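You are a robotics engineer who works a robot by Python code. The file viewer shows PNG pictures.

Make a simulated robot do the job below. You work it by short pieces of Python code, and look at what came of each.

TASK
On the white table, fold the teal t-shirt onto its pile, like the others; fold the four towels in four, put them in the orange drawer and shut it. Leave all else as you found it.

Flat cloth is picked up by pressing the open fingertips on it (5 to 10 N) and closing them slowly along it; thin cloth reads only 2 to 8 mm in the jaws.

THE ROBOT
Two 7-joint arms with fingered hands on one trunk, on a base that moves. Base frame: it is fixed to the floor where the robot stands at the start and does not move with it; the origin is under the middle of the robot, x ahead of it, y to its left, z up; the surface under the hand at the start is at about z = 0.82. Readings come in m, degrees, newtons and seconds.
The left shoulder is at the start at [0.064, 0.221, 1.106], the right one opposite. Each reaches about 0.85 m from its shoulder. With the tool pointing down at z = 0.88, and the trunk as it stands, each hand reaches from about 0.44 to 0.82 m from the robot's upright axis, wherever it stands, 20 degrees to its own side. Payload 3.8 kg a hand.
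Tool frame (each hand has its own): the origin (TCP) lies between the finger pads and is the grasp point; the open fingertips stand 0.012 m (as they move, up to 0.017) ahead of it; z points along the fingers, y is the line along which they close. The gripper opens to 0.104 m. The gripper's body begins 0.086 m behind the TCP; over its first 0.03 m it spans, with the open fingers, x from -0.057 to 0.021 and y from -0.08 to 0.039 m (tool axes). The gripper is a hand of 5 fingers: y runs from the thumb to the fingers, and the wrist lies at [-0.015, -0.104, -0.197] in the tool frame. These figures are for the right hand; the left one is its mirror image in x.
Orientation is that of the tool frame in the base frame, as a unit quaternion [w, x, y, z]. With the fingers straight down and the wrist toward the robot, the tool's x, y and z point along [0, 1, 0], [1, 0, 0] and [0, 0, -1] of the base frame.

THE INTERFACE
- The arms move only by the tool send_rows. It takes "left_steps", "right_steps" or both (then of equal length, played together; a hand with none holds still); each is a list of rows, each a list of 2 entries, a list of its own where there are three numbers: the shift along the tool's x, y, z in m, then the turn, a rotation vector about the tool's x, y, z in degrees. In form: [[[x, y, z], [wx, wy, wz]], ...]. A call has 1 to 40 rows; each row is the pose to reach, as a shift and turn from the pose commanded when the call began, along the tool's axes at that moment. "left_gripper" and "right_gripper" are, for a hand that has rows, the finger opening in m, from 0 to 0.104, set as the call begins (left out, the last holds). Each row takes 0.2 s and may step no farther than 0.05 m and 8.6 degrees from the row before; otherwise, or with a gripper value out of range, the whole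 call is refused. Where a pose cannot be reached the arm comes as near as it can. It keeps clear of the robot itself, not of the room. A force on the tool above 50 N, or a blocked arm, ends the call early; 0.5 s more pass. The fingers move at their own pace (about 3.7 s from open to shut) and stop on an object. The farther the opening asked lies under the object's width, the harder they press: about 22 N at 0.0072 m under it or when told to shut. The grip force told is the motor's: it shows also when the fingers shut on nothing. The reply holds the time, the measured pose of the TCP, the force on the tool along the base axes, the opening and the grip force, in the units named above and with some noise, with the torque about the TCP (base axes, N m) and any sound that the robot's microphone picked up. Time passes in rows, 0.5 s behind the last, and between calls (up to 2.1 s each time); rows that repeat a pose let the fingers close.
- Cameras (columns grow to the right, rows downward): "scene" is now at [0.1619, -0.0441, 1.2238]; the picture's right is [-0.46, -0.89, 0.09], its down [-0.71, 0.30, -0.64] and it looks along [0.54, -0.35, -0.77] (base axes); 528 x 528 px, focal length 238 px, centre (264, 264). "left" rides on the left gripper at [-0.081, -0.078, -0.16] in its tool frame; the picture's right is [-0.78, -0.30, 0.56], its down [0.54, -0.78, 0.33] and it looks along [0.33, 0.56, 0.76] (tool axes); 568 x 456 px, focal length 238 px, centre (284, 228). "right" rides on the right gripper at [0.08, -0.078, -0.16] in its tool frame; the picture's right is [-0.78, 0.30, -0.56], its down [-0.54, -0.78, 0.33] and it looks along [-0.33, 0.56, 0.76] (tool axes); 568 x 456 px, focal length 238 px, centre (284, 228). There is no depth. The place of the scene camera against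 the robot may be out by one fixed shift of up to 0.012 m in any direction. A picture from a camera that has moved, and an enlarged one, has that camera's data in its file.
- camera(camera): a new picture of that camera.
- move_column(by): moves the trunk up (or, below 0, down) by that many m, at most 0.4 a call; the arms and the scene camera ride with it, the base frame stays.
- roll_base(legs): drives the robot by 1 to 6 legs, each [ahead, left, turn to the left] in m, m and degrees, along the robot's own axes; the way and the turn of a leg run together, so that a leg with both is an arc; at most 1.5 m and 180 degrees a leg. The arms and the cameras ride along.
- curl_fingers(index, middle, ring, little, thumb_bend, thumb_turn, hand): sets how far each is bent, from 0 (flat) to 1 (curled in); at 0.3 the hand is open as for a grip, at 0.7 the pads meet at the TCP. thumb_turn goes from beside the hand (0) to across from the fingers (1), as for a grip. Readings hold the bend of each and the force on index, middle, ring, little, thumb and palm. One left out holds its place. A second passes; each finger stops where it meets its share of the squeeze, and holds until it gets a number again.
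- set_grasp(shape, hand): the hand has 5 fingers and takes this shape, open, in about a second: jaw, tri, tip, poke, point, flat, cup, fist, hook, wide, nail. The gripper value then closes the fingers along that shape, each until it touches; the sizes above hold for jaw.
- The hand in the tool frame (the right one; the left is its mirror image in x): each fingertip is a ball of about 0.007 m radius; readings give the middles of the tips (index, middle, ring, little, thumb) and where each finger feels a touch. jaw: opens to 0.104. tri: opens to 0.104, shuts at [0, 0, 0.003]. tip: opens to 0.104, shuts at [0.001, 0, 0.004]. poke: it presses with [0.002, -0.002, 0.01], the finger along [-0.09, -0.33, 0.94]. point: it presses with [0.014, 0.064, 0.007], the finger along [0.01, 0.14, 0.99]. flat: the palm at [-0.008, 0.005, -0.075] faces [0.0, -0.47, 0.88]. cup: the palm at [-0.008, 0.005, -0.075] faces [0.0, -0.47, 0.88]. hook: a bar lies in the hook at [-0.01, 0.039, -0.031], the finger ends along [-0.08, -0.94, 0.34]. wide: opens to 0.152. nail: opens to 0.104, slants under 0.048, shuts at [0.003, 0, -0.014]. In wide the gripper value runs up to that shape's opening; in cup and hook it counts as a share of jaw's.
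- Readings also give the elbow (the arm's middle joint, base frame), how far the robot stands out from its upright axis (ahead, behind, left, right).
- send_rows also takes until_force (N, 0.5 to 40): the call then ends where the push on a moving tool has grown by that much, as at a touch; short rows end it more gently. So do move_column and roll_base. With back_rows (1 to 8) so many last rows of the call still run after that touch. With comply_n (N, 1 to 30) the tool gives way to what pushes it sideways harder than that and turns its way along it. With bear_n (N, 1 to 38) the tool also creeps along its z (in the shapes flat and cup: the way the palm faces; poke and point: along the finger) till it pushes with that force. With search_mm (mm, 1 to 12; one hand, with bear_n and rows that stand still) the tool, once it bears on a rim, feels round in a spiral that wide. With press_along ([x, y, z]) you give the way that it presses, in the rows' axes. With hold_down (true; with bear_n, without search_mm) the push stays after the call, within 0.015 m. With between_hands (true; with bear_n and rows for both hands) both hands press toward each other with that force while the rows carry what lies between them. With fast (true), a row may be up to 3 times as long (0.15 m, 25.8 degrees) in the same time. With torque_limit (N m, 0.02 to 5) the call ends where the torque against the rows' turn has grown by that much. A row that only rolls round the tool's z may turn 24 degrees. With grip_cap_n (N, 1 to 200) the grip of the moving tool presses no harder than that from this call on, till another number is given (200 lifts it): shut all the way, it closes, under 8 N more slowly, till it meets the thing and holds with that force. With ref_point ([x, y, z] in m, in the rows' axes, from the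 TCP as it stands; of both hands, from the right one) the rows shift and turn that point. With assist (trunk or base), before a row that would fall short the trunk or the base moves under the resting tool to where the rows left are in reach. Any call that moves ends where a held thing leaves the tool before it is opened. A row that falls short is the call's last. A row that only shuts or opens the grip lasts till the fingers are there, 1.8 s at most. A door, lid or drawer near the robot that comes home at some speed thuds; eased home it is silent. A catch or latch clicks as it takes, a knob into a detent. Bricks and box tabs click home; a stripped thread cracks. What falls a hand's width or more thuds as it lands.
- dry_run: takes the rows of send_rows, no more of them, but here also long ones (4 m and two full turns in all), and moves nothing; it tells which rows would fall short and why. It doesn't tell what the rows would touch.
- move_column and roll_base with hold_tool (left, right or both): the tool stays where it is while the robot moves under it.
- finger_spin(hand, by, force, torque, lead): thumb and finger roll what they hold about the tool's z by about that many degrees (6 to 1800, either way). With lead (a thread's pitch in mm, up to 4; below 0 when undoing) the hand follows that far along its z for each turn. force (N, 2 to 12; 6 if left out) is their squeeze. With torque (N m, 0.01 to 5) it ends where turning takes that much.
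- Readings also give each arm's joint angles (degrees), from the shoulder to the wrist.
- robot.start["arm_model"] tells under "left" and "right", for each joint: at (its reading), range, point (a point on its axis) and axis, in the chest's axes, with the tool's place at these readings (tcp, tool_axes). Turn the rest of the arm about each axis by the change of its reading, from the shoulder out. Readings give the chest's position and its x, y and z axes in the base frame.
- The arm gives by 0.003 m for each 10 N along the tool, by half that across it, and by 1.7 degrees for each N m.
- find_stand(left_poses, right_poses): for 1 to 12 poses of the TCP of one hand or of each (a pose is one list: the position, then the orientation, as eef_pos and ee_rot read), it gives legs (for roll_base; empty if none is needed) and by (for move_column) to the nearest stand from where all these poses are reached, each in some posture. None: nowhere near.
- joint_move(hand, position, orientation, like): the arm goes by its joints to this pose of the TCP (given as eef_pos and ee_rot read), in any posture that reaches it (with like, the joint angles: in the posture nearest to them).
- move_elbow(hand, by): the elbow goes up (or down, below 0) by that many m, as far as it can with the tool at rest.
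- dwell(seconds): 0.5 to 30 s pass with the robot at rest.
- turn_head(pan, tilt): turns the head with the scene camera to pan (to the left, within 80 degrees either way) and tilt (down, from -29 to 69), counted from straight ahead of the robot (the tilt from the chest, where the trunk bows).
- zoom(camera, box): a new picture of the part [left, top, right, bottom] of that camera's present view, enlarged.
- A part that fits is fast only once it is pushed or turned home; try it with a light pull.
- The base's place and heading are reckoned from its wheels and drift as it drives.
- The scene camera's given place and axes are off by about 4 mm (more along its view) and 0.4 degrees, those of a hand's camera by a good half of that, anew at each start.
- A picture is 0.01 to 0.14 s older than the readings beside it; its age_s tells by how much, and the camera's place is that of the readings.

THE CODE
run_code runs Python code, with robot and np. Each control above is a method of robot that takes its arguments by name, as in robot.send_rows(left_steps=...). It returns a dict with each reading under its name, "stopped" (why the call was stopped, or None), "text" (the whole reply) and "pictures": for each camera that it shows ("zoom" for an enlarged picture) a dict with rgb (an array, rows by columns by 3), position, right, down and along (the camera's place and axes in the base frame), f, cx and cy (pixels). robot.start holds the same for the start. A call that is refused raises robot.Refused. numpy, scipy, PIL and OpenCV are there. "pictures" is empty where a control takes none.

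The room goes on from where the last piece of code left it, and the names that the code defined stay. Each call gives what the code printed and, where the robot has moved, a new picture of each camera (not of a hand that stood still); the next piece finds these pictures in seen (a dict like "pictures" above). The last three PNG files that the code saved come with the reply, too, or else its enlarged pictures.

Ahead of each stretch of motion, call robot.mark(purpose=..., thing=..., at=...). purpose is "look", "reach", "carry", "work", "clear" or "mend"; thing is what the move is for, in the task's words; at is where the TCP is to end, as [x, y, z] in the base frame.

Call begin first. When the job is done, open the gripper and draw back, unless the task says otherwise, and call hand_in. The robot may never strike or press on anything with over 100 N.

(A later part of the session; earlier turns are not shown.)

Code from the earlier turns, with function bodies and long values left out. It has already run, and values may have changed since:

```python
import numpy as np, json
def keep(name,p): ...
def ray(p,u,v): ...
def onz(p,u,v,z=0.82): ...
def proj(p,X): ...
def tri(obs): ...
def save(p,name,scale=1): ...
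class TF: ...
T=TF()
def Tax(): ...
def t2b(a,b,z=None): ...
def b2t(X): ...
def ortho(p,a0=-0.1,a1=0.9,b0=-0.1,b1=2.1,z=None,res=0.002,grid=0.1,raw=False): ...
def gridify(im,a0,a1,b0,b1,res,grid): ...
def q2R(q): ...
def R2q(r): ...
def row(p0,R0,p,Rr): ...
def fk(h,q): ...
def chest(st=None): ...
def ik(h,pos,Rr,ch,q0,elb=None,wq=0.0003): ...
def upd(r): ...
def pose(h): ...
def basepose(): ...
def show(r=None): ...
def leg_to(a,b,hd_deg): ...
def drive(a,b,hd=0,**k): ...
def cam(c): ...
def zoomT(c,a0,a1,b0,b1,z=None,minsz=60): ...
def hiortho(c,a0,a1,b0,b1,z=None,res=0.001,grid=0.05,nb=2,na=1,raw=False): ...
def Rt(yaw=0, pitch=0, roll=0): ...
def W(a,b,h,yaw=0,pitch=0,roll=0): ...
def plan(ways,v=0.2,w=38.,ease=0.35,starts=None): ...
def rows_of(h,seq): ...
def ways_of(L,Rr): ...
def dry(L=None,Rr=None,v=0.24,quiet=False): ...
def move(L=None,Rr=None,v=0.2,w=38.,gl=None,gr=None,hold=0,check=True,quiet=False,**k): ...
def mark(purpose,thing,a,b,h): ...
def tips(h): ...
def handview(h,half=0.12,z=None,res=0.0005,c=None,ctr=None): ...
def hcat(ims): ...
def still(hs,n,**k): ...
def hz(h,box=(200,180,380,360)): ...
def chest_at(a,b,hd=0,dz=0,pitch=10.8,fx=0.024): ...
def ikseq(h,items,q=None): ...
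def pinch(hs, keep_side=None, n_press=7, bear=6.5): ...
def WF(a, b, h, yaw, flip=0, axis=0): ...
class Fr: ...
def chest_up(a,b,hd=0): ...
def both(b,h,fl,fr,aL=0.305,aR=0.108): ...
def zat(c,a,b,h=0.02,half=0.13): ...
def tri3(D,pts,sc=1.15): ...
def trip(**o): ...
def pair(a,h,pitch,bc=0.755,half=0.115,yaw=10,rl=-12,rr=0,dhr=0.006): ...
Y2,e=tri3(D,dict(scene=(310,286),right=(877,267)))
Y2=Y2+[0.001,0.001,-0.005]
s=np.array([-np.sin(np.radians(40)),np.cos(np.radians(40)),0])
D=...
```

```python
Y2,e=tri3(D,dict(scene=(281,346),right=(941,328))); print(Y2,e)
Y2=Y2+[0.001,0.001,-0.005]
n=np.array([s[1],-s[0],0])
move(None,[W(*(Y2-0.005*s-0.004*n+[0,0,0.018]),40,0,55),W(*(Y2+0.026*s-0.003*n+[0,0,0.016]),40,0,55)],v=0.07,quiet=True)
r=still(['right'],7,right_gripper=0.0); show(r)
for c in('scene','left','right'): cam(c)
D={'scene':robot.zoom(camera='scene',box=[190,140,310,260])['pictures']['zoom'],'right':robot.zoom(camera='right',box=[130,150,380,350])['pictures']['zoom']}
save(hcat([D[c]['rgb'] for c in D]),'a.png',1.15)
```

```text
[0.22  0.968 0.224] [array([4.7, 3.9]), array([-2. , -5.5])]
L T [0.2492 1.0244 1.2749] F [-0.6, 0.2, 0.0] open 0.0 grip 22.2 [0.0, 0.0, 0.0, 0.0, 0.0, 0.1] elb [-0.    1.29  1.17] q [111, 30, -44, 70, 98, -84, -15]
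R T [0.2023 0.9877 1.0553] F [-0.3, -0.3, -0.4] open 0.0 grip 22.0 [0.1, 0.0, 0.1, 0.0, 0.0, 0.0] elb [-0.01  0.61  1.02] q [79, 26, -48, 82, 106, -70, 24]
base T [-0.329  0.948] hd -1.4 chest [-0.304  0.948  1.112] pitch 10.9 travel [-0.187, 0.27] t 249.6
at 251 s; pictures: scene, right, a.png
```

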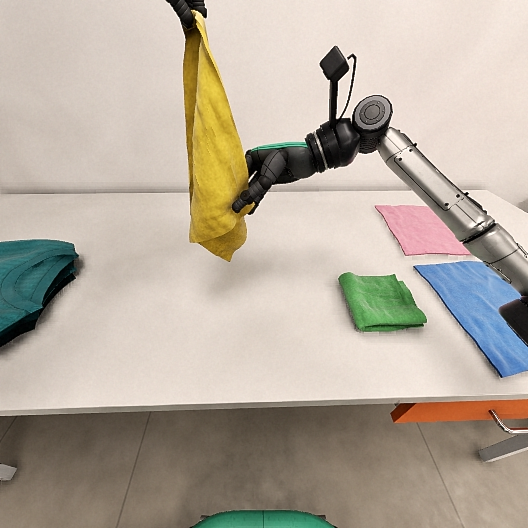

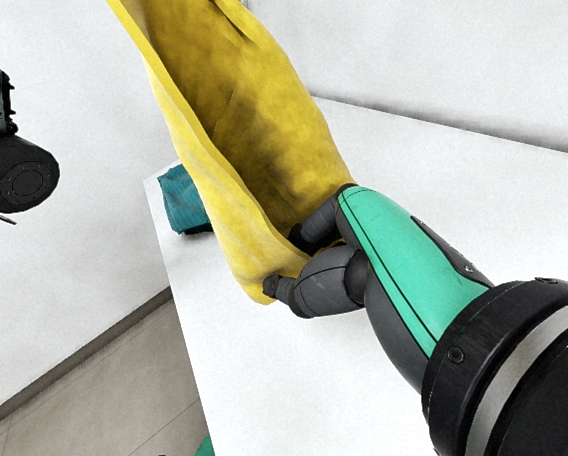

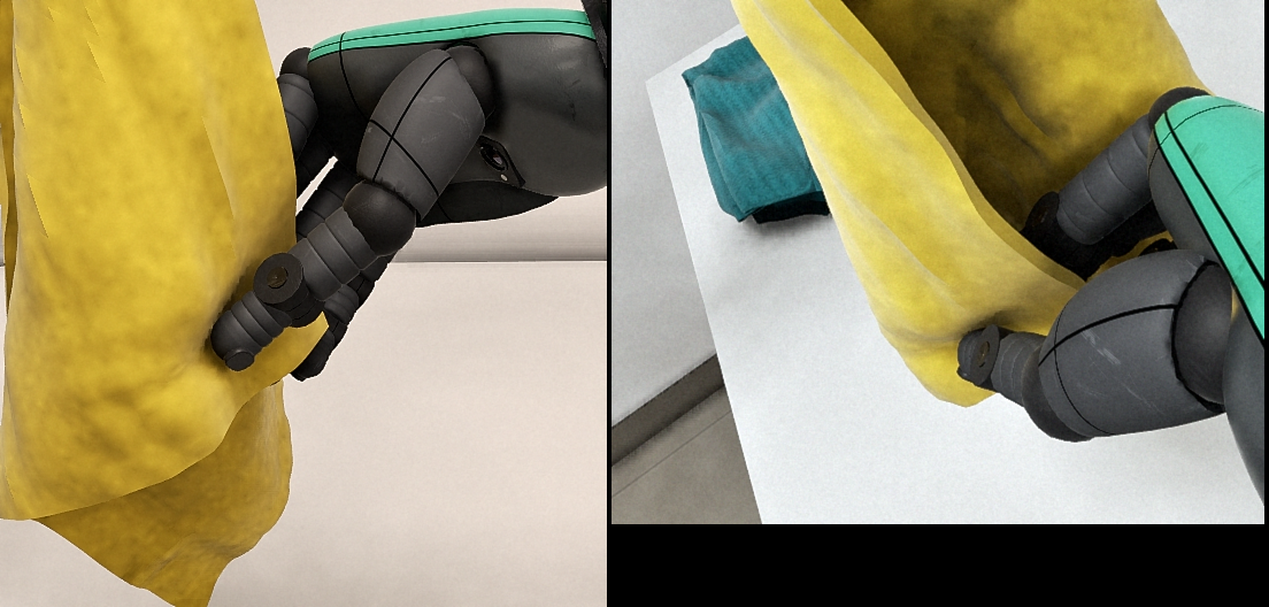

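```python
mark('work','yellow towel',0.24,0.879,0.33)
Lw=[];Rw=[]
for f in (0.33,0.66,1.0):
    ang=np.radians(9.5+(90-9.5)*f); half=0.1115
    mid=np.array([0.2257+0.014*f,1.006-0.016*f,0.345-0.015*f]); da=0.0235*(1-f)
    hh=np.sqrt(half**2-da**2)
    d=np.array([da,hh*np.sin(ang),hh*np.cos(ang)])
    Lw.append(W(*(mid+d),-62+57*f,22-14*f,-15*f)); Rw.append(W(*(mid-d),40-32*f,8*f,55-55*f))
move(Lw,Rw,v=0.12,w=30)
for c in('scene','left','right'): cam(c)
D={'scene':robot.zoom(camera='scene',box=[140,100,350,310])['pictures']['zoom'],'right':robot.zoom(camera='right',box=[0,120,310,370])['pictures']['zoom'],'left':robot.zoom(camera='left',box=[270,150,560,382])['pictures']['zoom']}
save(hcat([D[c]['rgb'] for c in D]),'a.png',1.15)
```

```text
L T [0.241  1.1023 1.1497] F [-0.5, 0.4, 0.3] open 0.0 grip 22.1 [0.0, 0.0, 0.0, 0.0, 0.0, 0.0] elb [-0.06  1.38  1.13] q [103, 52, -56, 102, 76, -83, 47]
R T [0.24   0.8786 1.1493] F [-0.1, -0.2, -0.4] open 0.0 grip 21.8 [0.0, 0.0, 0.0, 0.0, 0.0, 0.0] elb [-0.01  0.59  1.16] q [111, 31, -64, 96, 65, -94, 50]
base T [-0.329  0.948] hd -1.4 chest [-0.304  0.948  1.112] pitch 10.9 travel [-0.187, 0.27] t 254.5
at 256 s; pictures: scene, right, left, a.png
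```

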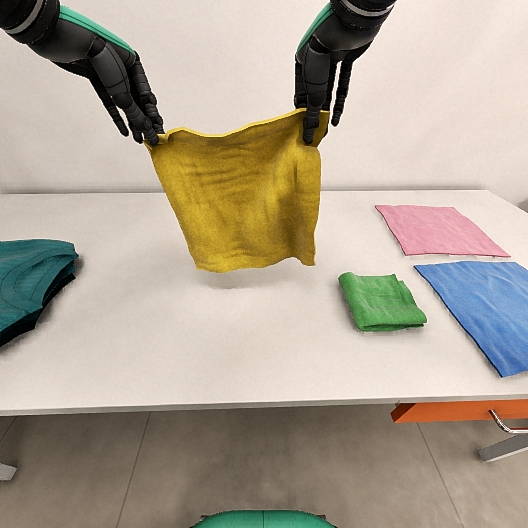

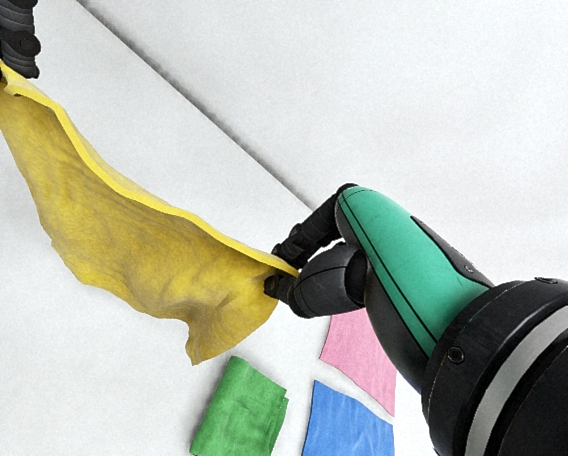

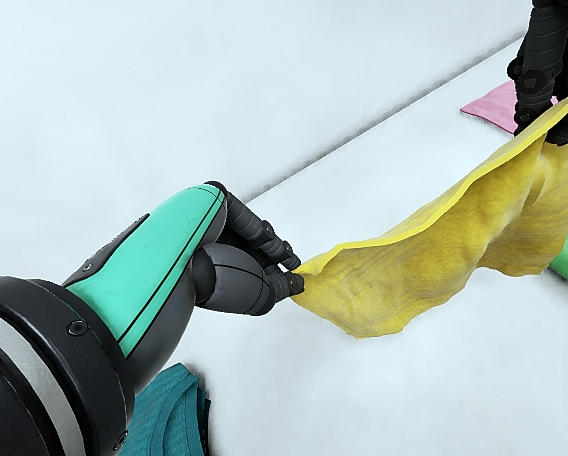

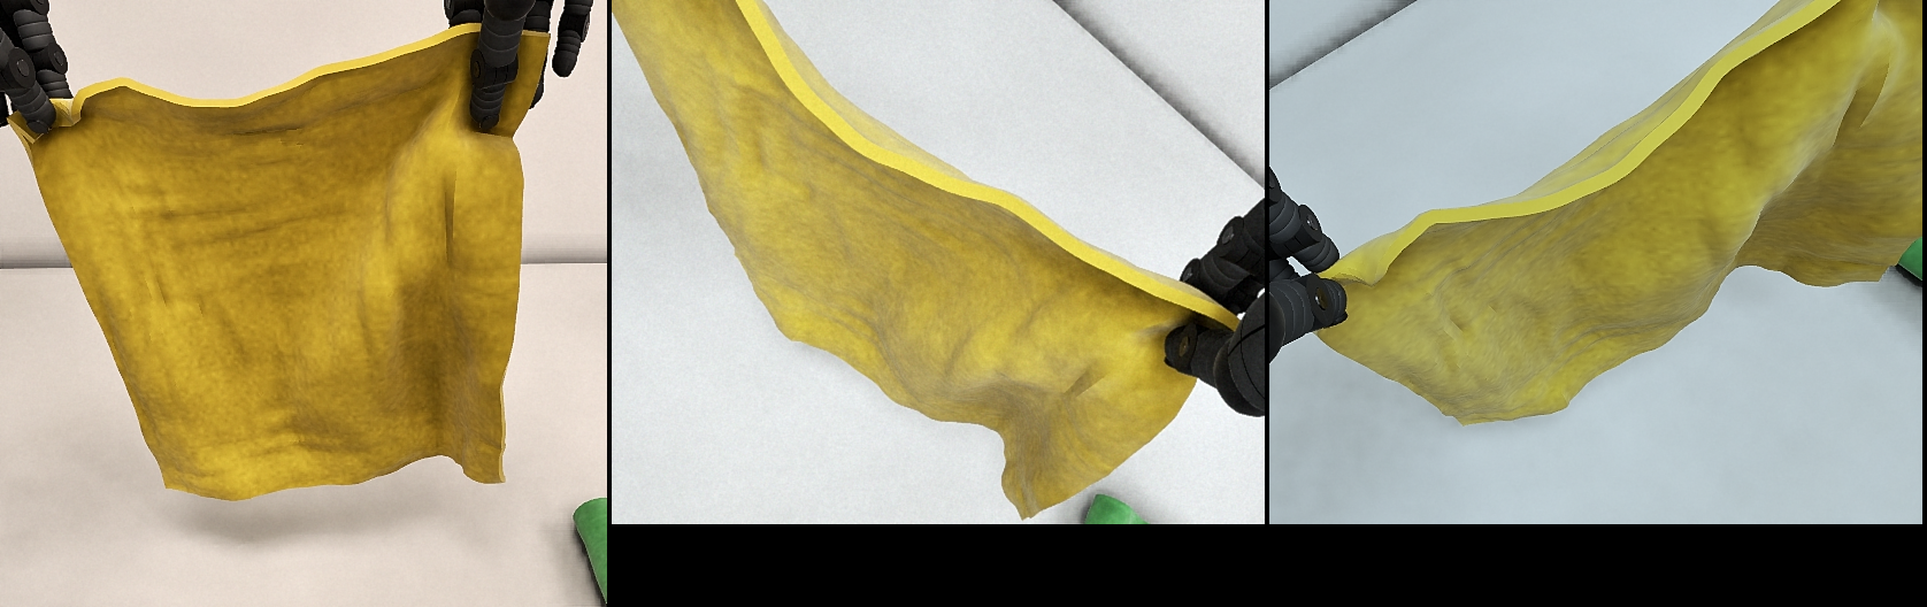

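```python
mark('work','yellow towel',0.085,0.877,0.1)
move(W(0.28,1.104,0.305,-5,10,-15),W(0.28,0.877,0.279,4,10,8),v=0.08,w=25)
for c in('scene','left','right'): cam(c)
D={'scene':robot.zoom(camera='scene',box=[140,110,350,320])['pictures']['zoom'],'right':robot.zoom(camera='right',box=[0,120,310,370])['pictures']['zoom'],'left':robot.zoom(camera='left',box=[270,150,560,382])['pictures']['zoom']}
save(hcat([D[c]['rgb'] for c in D]),'a.png',1.15)
```

```text
L T [0.2795 1.1038 1.1251] F [-0.9, 0.5, 0.7] open 0.0 grip 22.4 [0.0, 0.0, 0.0, 0.0, 0.1, 0.1] elb [-0.05  1.37  1.12] q [100, 50, -57, 98, 72, -78, 44]
R T [0.2797 0.877  1.099 ] F [-0.2, -0.2, 0.1] open 0.0 grip 22.0 [0.1, 0.0, 0.1, 0.0, 0.0, 0.0] elb [-0.02  0.58  1.12] q [102, 34, -64, 97, 60, -83, 54]
base T [-0.329  0.948] hd -1.4 chest [-0.304  0.948  1.112] pitch 10.9 travel [-0.187, 0.27] t 257.8
at 258 s; pictures: scene, right, left, a.png
```

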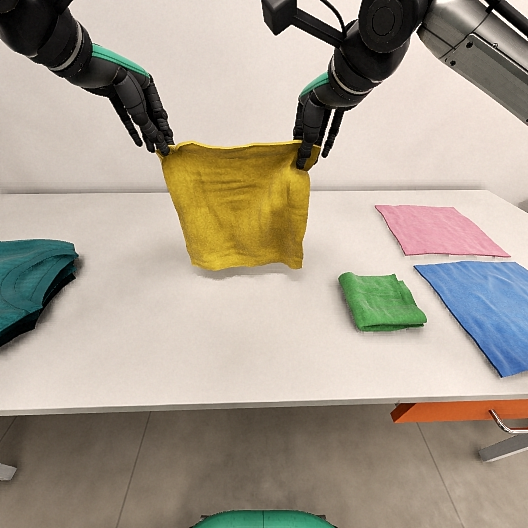

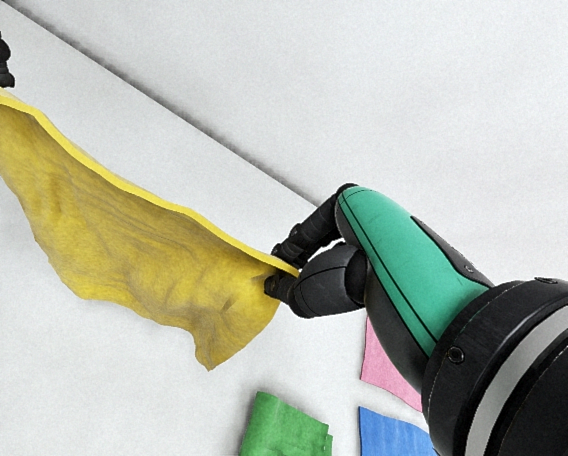

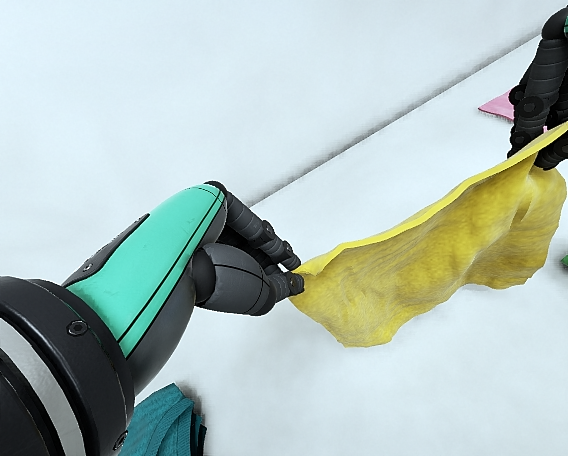

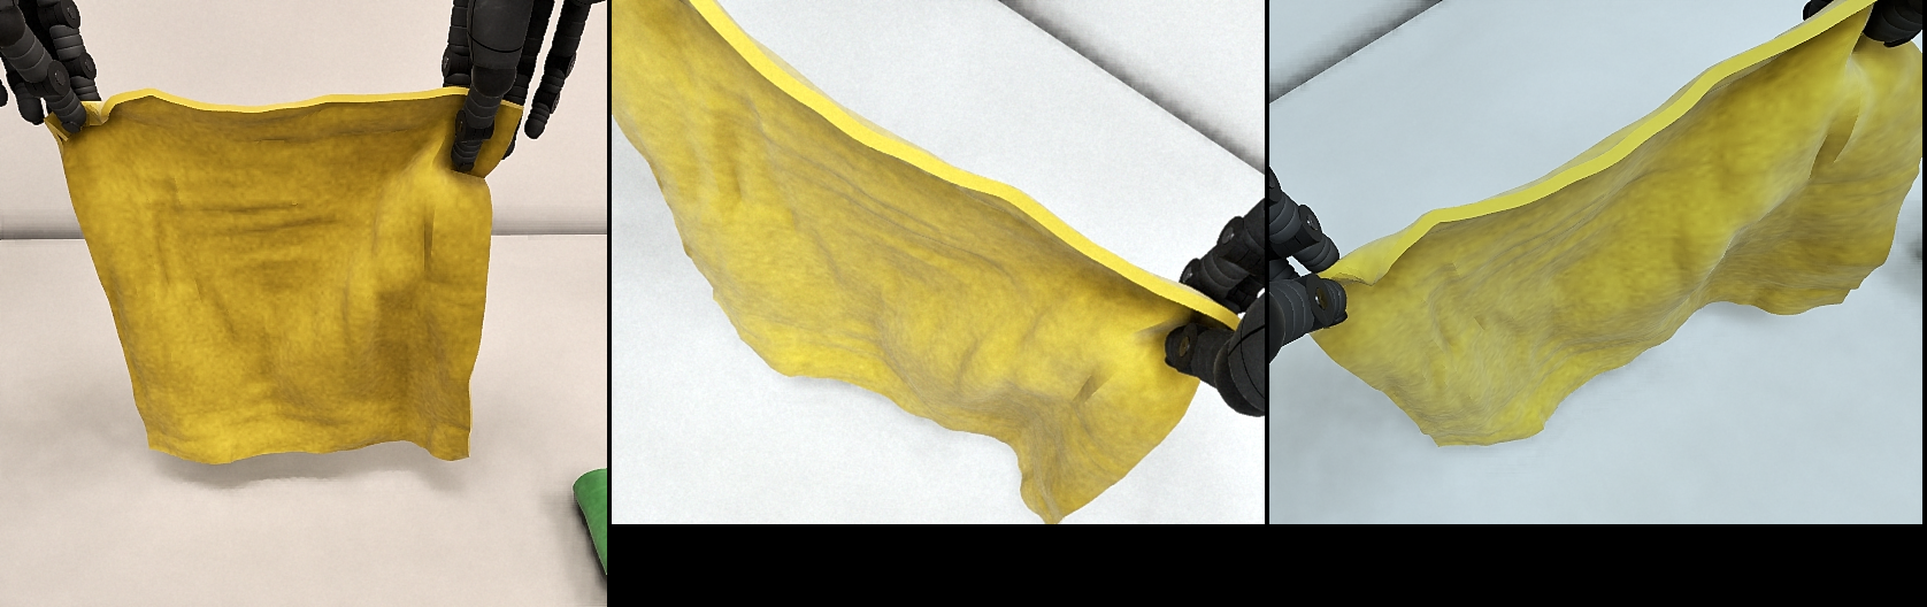

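```python
def pairY(a,h,pitch): return W(a,1.104,h,-6,pitch,-13),W(a,0.877,h-0.026,6,pitch,6)
seq=[pairY(0.315,0.278,10),pairY(0.30,0.252,11),pairY(0.24,0.222,10),pairY(0.16,0.178,6),pairY(0.088,0.135,-5)]
move([s[0] for s in seq],[s[1] for s in seq],v=0.11)
save(hiortho('scene',-0.05,0.5,0.72,1.27,z=0.827,nb=1),'a.png',1.4)
save(hcat([hiortho(c,-0.05,0.45,0.75,1.25,z=0.825,nb=1) for c in('left','right')]),'b.png',1.3)
```

```text
L T [0.0892 1.1028 0.954 ] F [-0.4, 0.3, 0.3] open 0.0 grip 22.2 [0.0, 0.0, 0.1, 0.0, 0.1, 0.0] elb [-0.16  1.45  1.09] q [83, 77, -61, 140, 74, -74, 64]
R T [0.0886 0.8755 0.9289] F [0.0, -0.4, 0.0] open 0.0 grip 21.4 [0.0, 0.0, 0.1, 0.0, 0.0, 0.0] elb [-0.07  0.52  1.06] q [87, 50, -71, 135, 60, -89, 75]
base T [-0.329  0.948] hd -1.4 chest [-0.304  0.948  1.111] pitch 11.0 travel [-0.187, 0.27] t 262.3
at 263 s; pictures: scene, right, left, a.png, b.png
```

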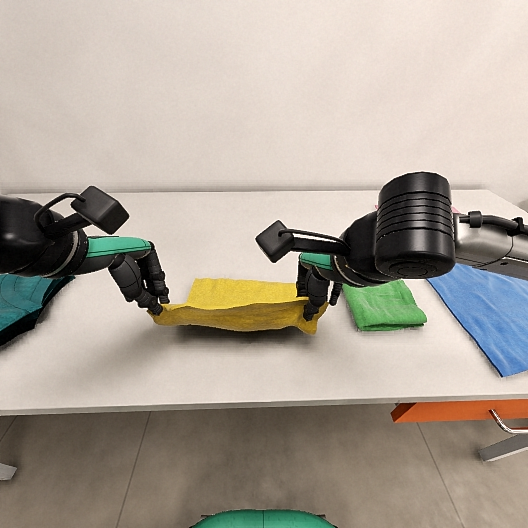

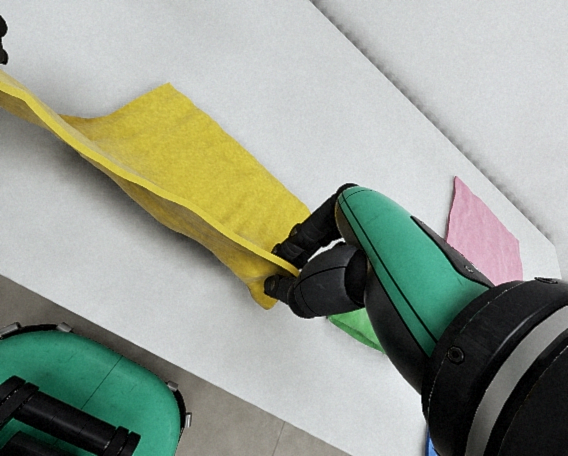

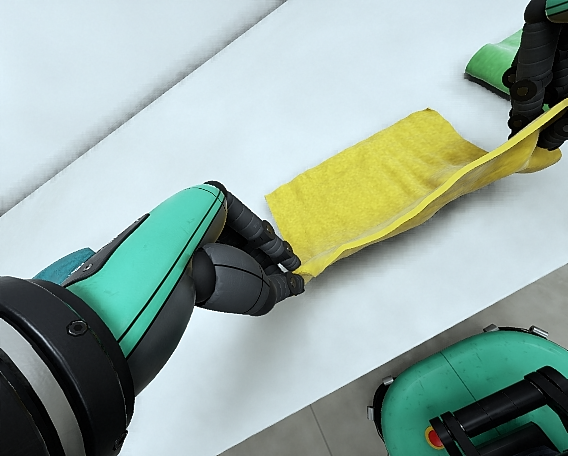

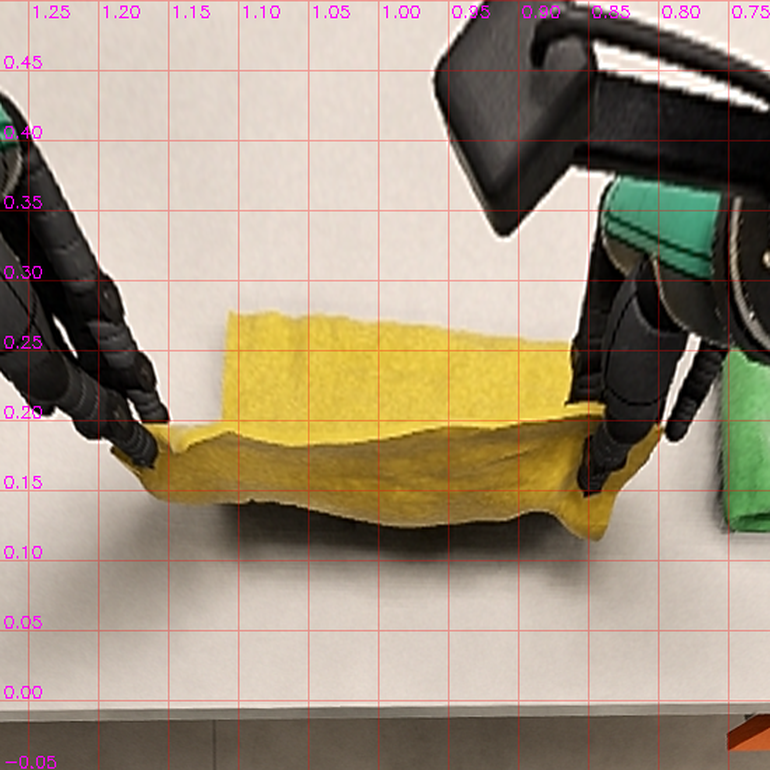

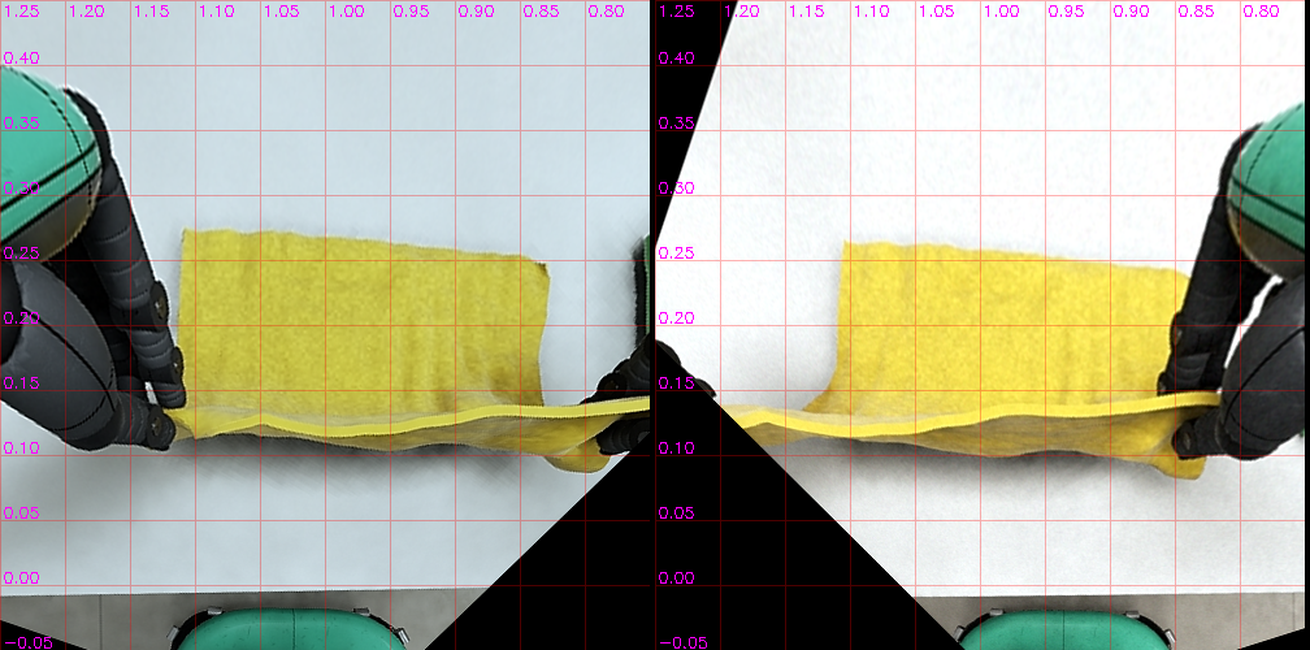

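```python
save(zat('left',0.245,0.835,0.003,0.04),'c.png')
mark('work','yellow towel',0.194,0.87,0.04)
Lw=[W(0.135,1.101,0.122,-8,-16,-10),W(0.20,1.098,0.09,-10,-30,-6),W(0.243,1.095,0.04,-12,-38,-4)]
Rw=[W(0.115,0.875,0.098,5,-16,4),W(0.162,0.872,0.075,4,-30,2),W(0.194,0.87,0.04,4,-40,0)]
move(Lw,Rw,v=0.09)
save(hiortho('scene',-0.05,0.5,0.72,1.27,z=0.832,nb=1),'a.png',1.4)
save(hcat([hiortho(c,-0.05,0.45,0.75,1.25,z=0.83,nb=1) for c in('left','right')]),'b.png',1.3)
```

```text
L T [0.2425 1.0946 0.86  ] F [-0.3, -0.3, 0.3] open 0.0 grip 22.6 [0.0, 0.0, 0.0, 0.0, 0.0, 0.1] elb [0.   1.28 1.06] q [88, 30, -73, 67, 79, -95, 27]
R T [0.1946 0.8701 0.8608] F [0.0, -0.1, -0.1] open 0.0 grip 21.9 [0.0, 0.0, 0.0, 0.0, 0.0, 0.0] elb [0.   0.63 1.05] q [88, 23, -75, 75, 78, -98, 45]
base T [-0.329  0.948] hd -1.4 chest [-0.305  0.949  1.113] pitch 10.9 travel [-0.187, 0.27] t 266.7
at 267 s; pictures: scene, right, left, c.png, a.png, b.png
```

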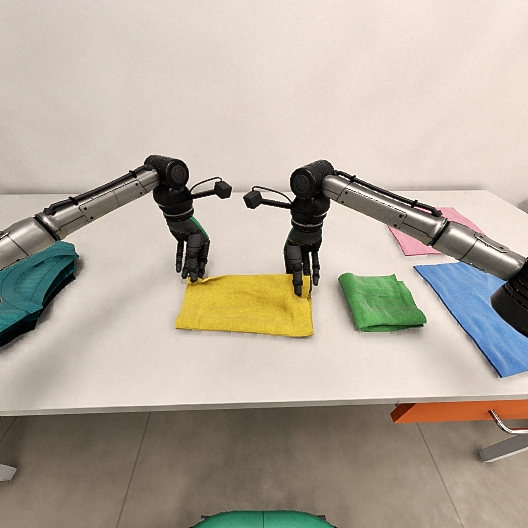

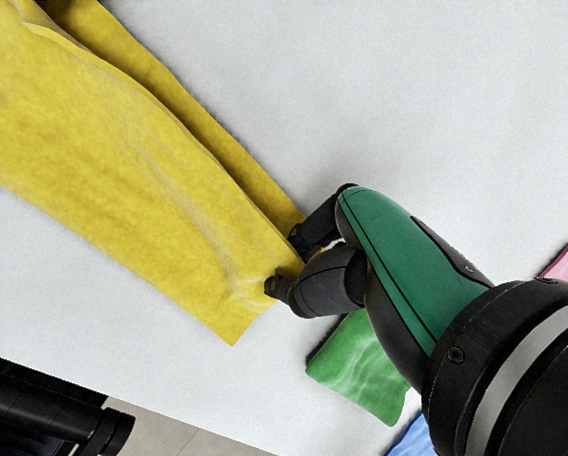

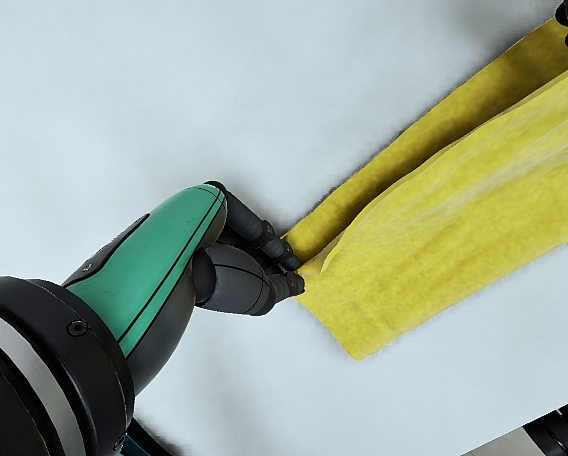

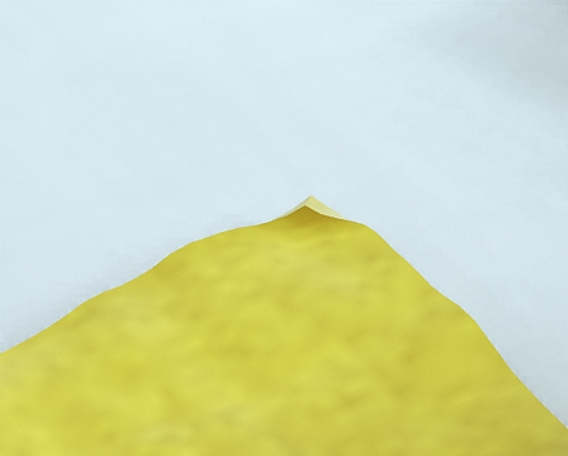

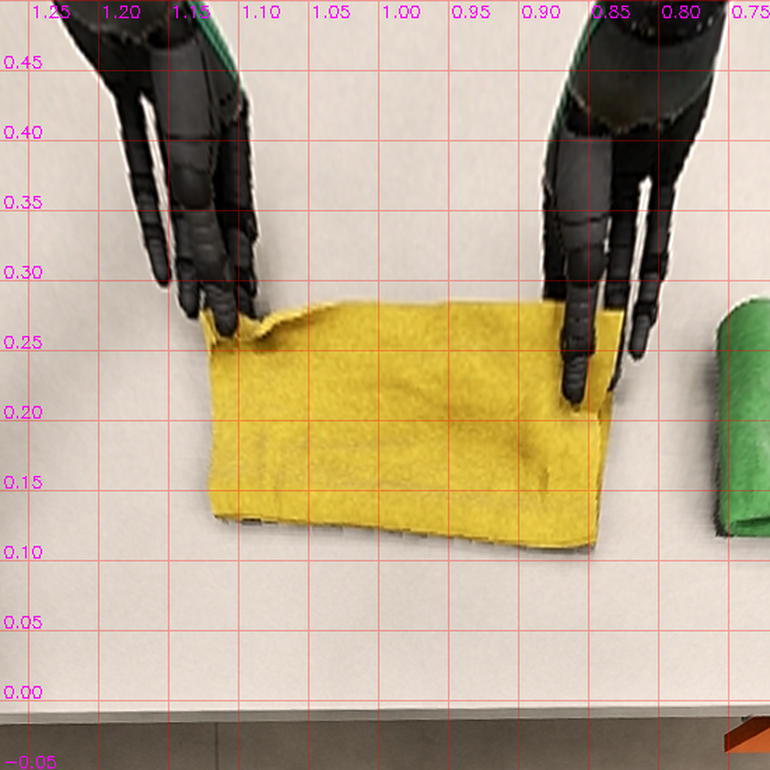

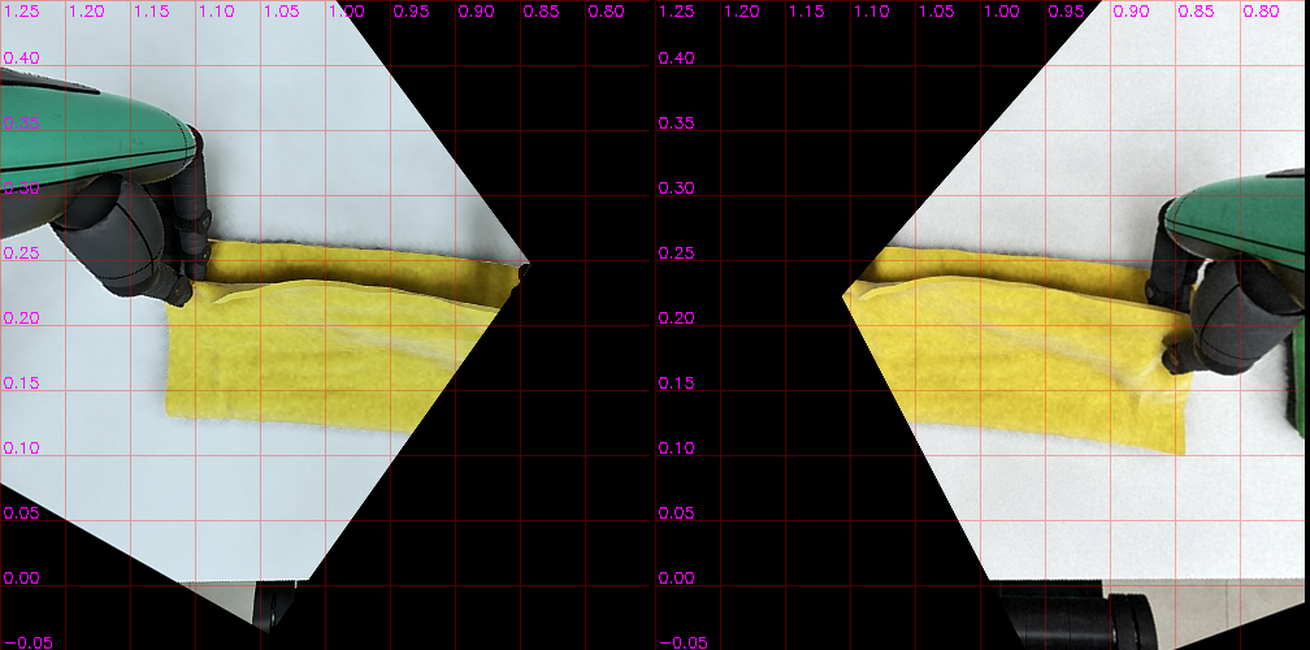

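```python
mark('clear','yellow towel',0.28,0.84,0.12)
move(W(0.254,1.094,0.043,-12,-38,-4),W(0.21,0.869,0.043,4,-40,0),v=0.02,gl=0.04,gr=0.04,hold=2,quiet=True)
move([W(0.285,1.097,0.052,-14,-26,-2),W(0.28,1.11,0.09,-45,-8,0),W(0.205,1.10,0.07,-88,4)],[W(0.258,0.866,0.048,4,-28,0),W(0.28,0.82,0.12,12,-8,0),W(0.22,0.62,0.15,15,0)],v=0.18,gl=0.045)
save(hiortho('scene',0.0,0.4,0.78,1.18,z=0.83,nb=1,res=0.0006),'a.png')
save(hcat([handview('left',z=0.829),hiortho('left',0.05,0.35,0.8,1.16,z=0.828,nb=1,res=0.0006)]),'b.png',1.2)
```

```text
L T [0.2047 1.1    0.8903] F [-0.5, 0.4, 0.4] open 0.0437 grip 0.1 [0.0, 0.0, 0.0, 0.1, 0.0, 0.1] elb [-0.07  1.38  1.03] q [75, 51, -59, 90, 107, -76, -55]
R T [0.2194 0.6208 0.9697] F [-0.1, -0.3, 0.1] open 0.0411 grip 0.0 [0.0, 0.1, 0.0, 0.0, 0.0, 0.1] elb [-0.17  0.45  1.09] q [86, 74, -63, 106, 80, -68, 15]
base T [-0.329  0.948] hd -1.4 chest [-0.305  0.948  1.113] pitch 10.9 travel [-0.187, 0.27] t 272.8
at 273 s; pictures: scene, right, left, a.png, b.png
```

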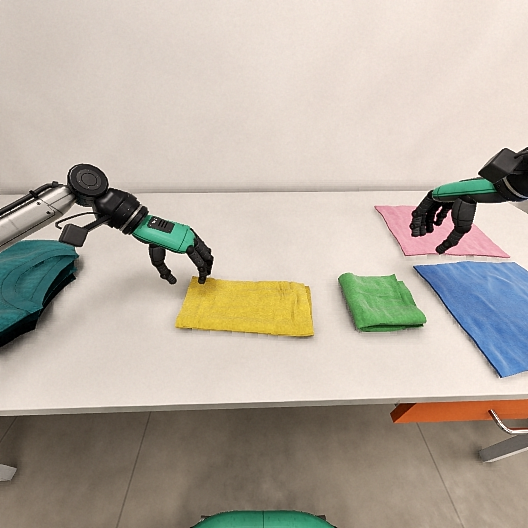

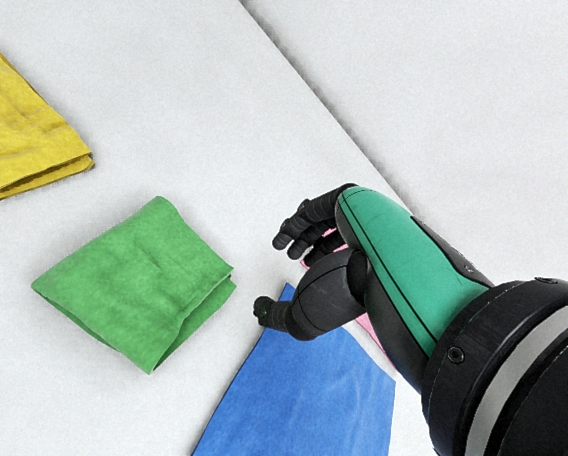

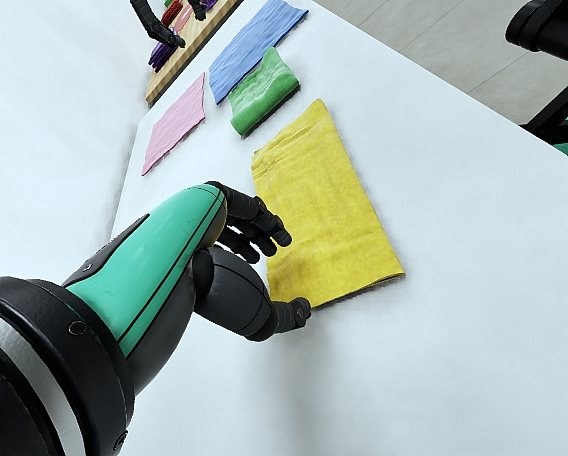

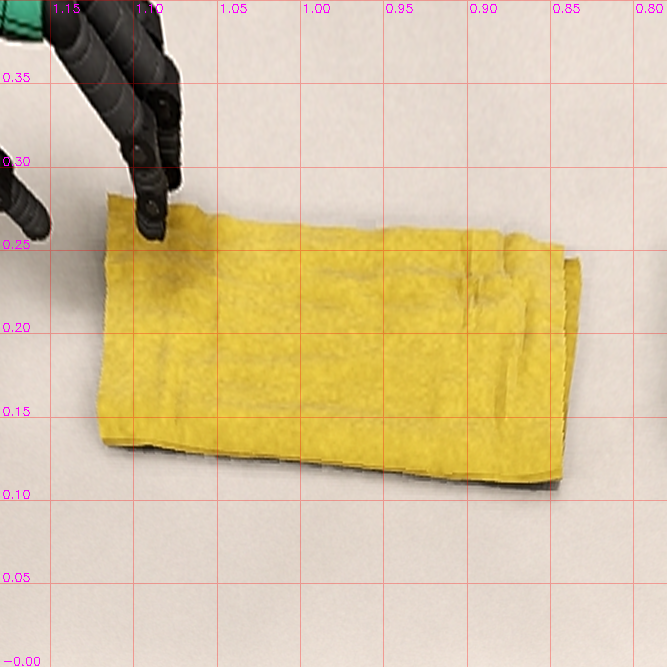

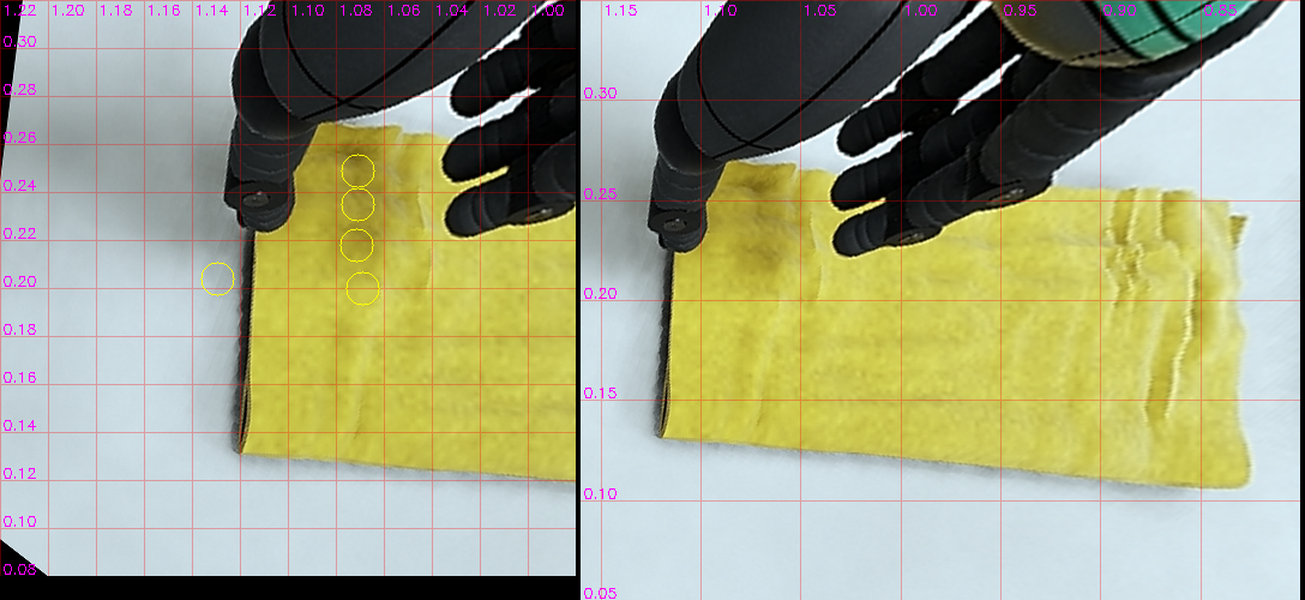

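```python
mark('reach','yellow towel',0.198,1.096,0.014)
move(W(0.198,1.096,0.028,-92,4),None,v=0.1,quiet=True)
pinch(['left'],{'left':+1},n_press=7)
save(hz('left',(150,150,400,400)),'a.png')
```

```text
left pressed at [0.1984 1.0947 0.8349] [-1.1, 1.1, 3.8]
L T [0.198  1.0726 0.8358] F [0.1, 0.7, 6.0] open 0.0033 grip 21.7 [0.0, 0.0, 0.0, 0.0, 0.0, 0.0] elb [-0.06  1.36  1.01] q [70, 47, -60, 89, 104, -72, -59]
R T [0.22   0.6205 0.9696] F [-0.1, -0.3, 0.0] open 0.0411 grip 0.0 [0.0, 0.0, 0.1, 0.1, 0.0, 0.0] elb [-0.17  0.45  1.09] q [86, 74, -63, 105, 80, -68, 15]
base T [-0.329  0.948] hd -1.4 chest [-0.305  0.948  1.113] pitch 10.9 travel [-0.187, 0.27] t 278.5
at 279 s; pictures: scene, left, a.png
```

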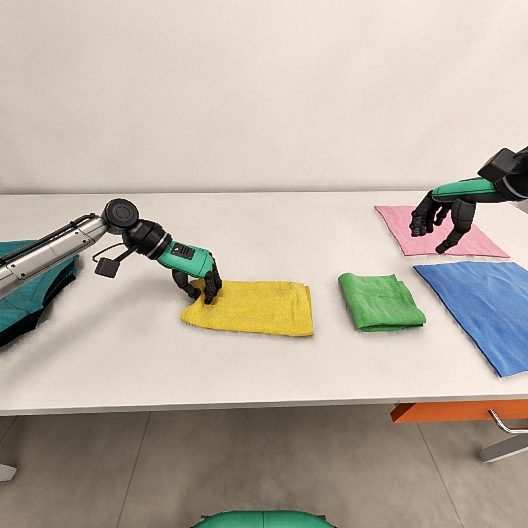

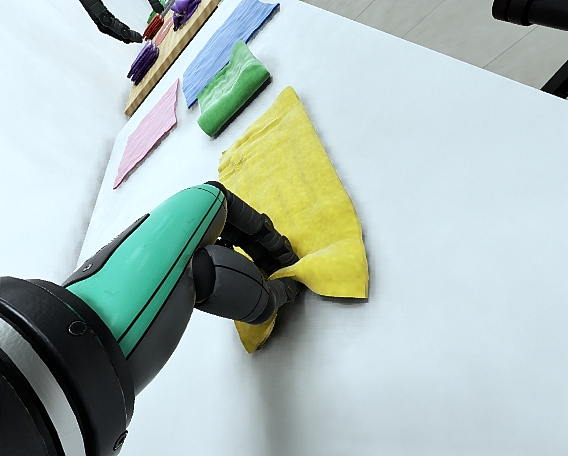

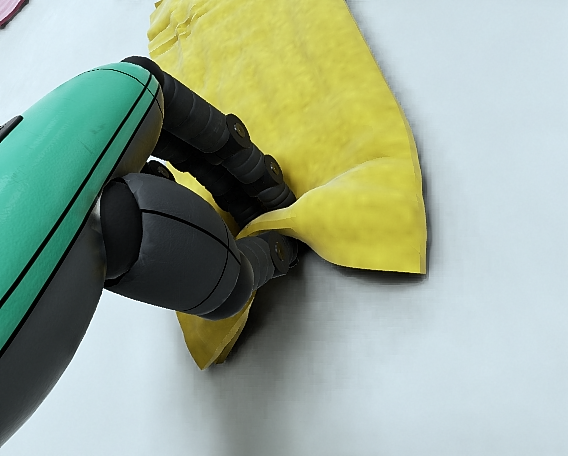

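```python
mark('work','yellow towel',0.181,0.87,0.043)
Lw=[W(0.197,1.058,0.055,-92,0),W(0.193,1.015,0.093,-92,-10),W(0.189,0.965,0.10,-92,-22),W(0.184,0.908,0.078,-92,-35),W(0.181,0.87,0.043,-92,-42)]
move(Lw,None,v=0.09,quiet=True)
save(hiortho('scene',0.0,0.4,0.75,1.15,z=0.835,nb=1,res=0.0006),'a.png')
mark('clear','yellow towel',0.18,0.86,0.047)
move(W(0.18,0.86,0.047,-92,-39),None,v=0.02,gl=0.04,hold=3)
save(zat('scene',0.18,0.91,0.02,0.13),'b.png',1.3)
```

```text
L T [0.1808 0.8605 0.8672] F [-0.3, 0.2, 0.1] open 0.0392 grip 0.1 [0.0, 0.1, 0.0, 0.1, 0.1, 0.1] elb [0.02 1.1  1.09] q [97, -7, -87, 56, 84, -92, -28]
R T [0.2202 0.6203 0.9694] F [-0.2, -0.3, 0.0] open 0.0411 grip 0.0 [0.0, 0.0, 0.0, 0.1, 0.0, 0.1] elb [-0.17  0.45  1.09] q [86, 74, -63, 105, 80, -68, 15]
base T [-0.329  0.948] hd -1.4 chest [-0.304  0.948  1.112] pitch 11.0 travel [-0.187, 0.27] t 284.8
at 285 s; pictures: scene, left, a.png, b.png
```

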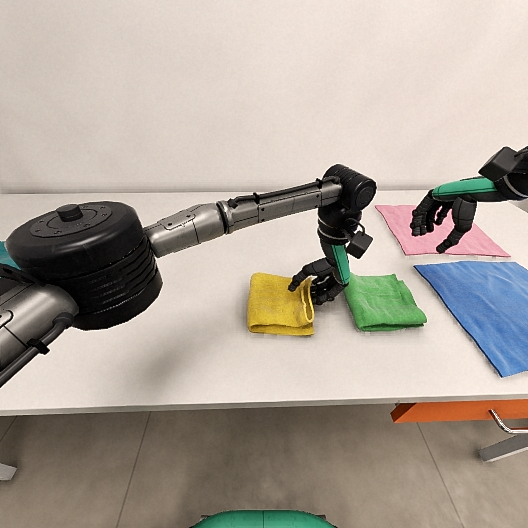

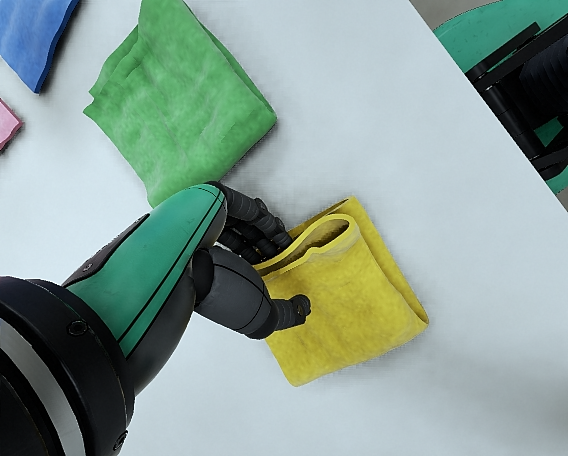

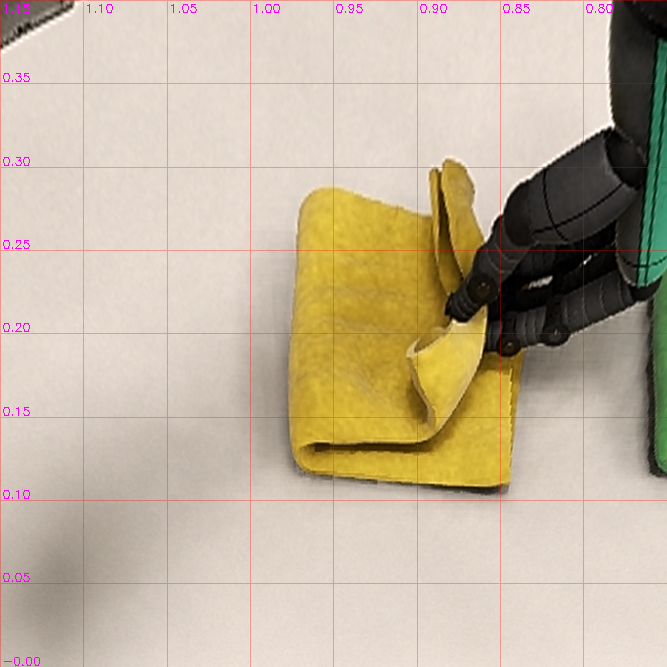

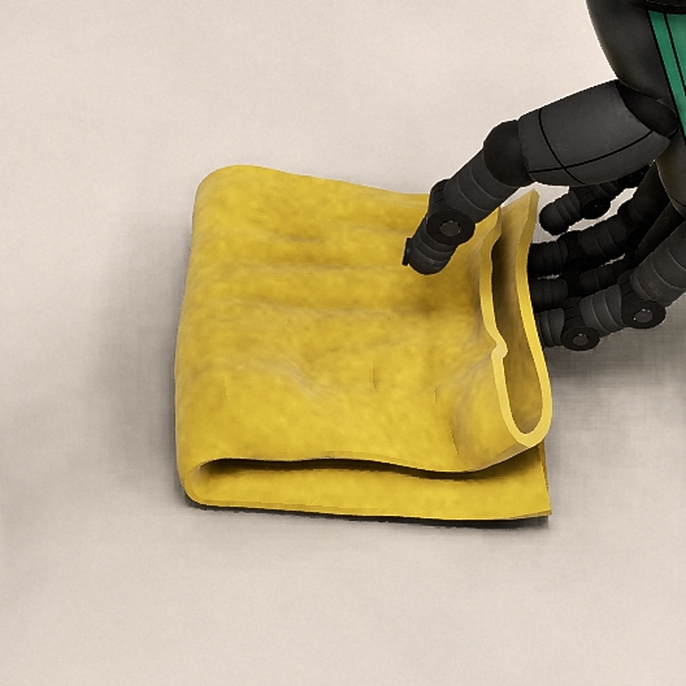

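```python
mark('clear','yellow towel',0.18,0.85,0.11)
move([W(0.179,0.838,0.058,-90,-28),W(0.18,0.85,0.11,-72,-12),W(0.16,1.02,0.12,-20,1.5)],None,v=0.2,gl=0.038,quiet=True)
save(hiortho('scene',0.0,0.4,0.55,1.1,z=0.838,nb=1,res=0.0006),'a.png')
mark('reach','blue towel',0.04,0.51,0.07)
drive(-0.385,0.44,0)
save(hiortho('scene',-0.1,0.75,-0.3,0.8,z=0.828,nb=2,na=2),'b.png')
```

```text
L T [0.1018 0.5164 0.9392] F [-0.6, 0.1, 0.3] open 0.0377 grip 0.0 [0.1, 0.0, 0.0, 0.0, 0.0, 0.0] elb [-0.12  0.87  1.08] q [93, 52, -77, 126, 59, -76, 56]
R T [0.1674 0.1178 0.9694] F [-0.1, -0.2, 0.0] open 0.0411 grip 0.0 [0.0, 0.1, 0.0, 0.0, 0.1, 0.1] elb [-0.22 -0.06  1.09] q [86, 74, -63, 105, 80, -68, 15]
base T [-0.384  0.436] hd -0.5 chest [-0.361  0.439  1.112] pitch 10.9 travel [-0.187, 0.27] t 291.9
at 292 s; pictures: scene, right, left, a.png, b.png
```

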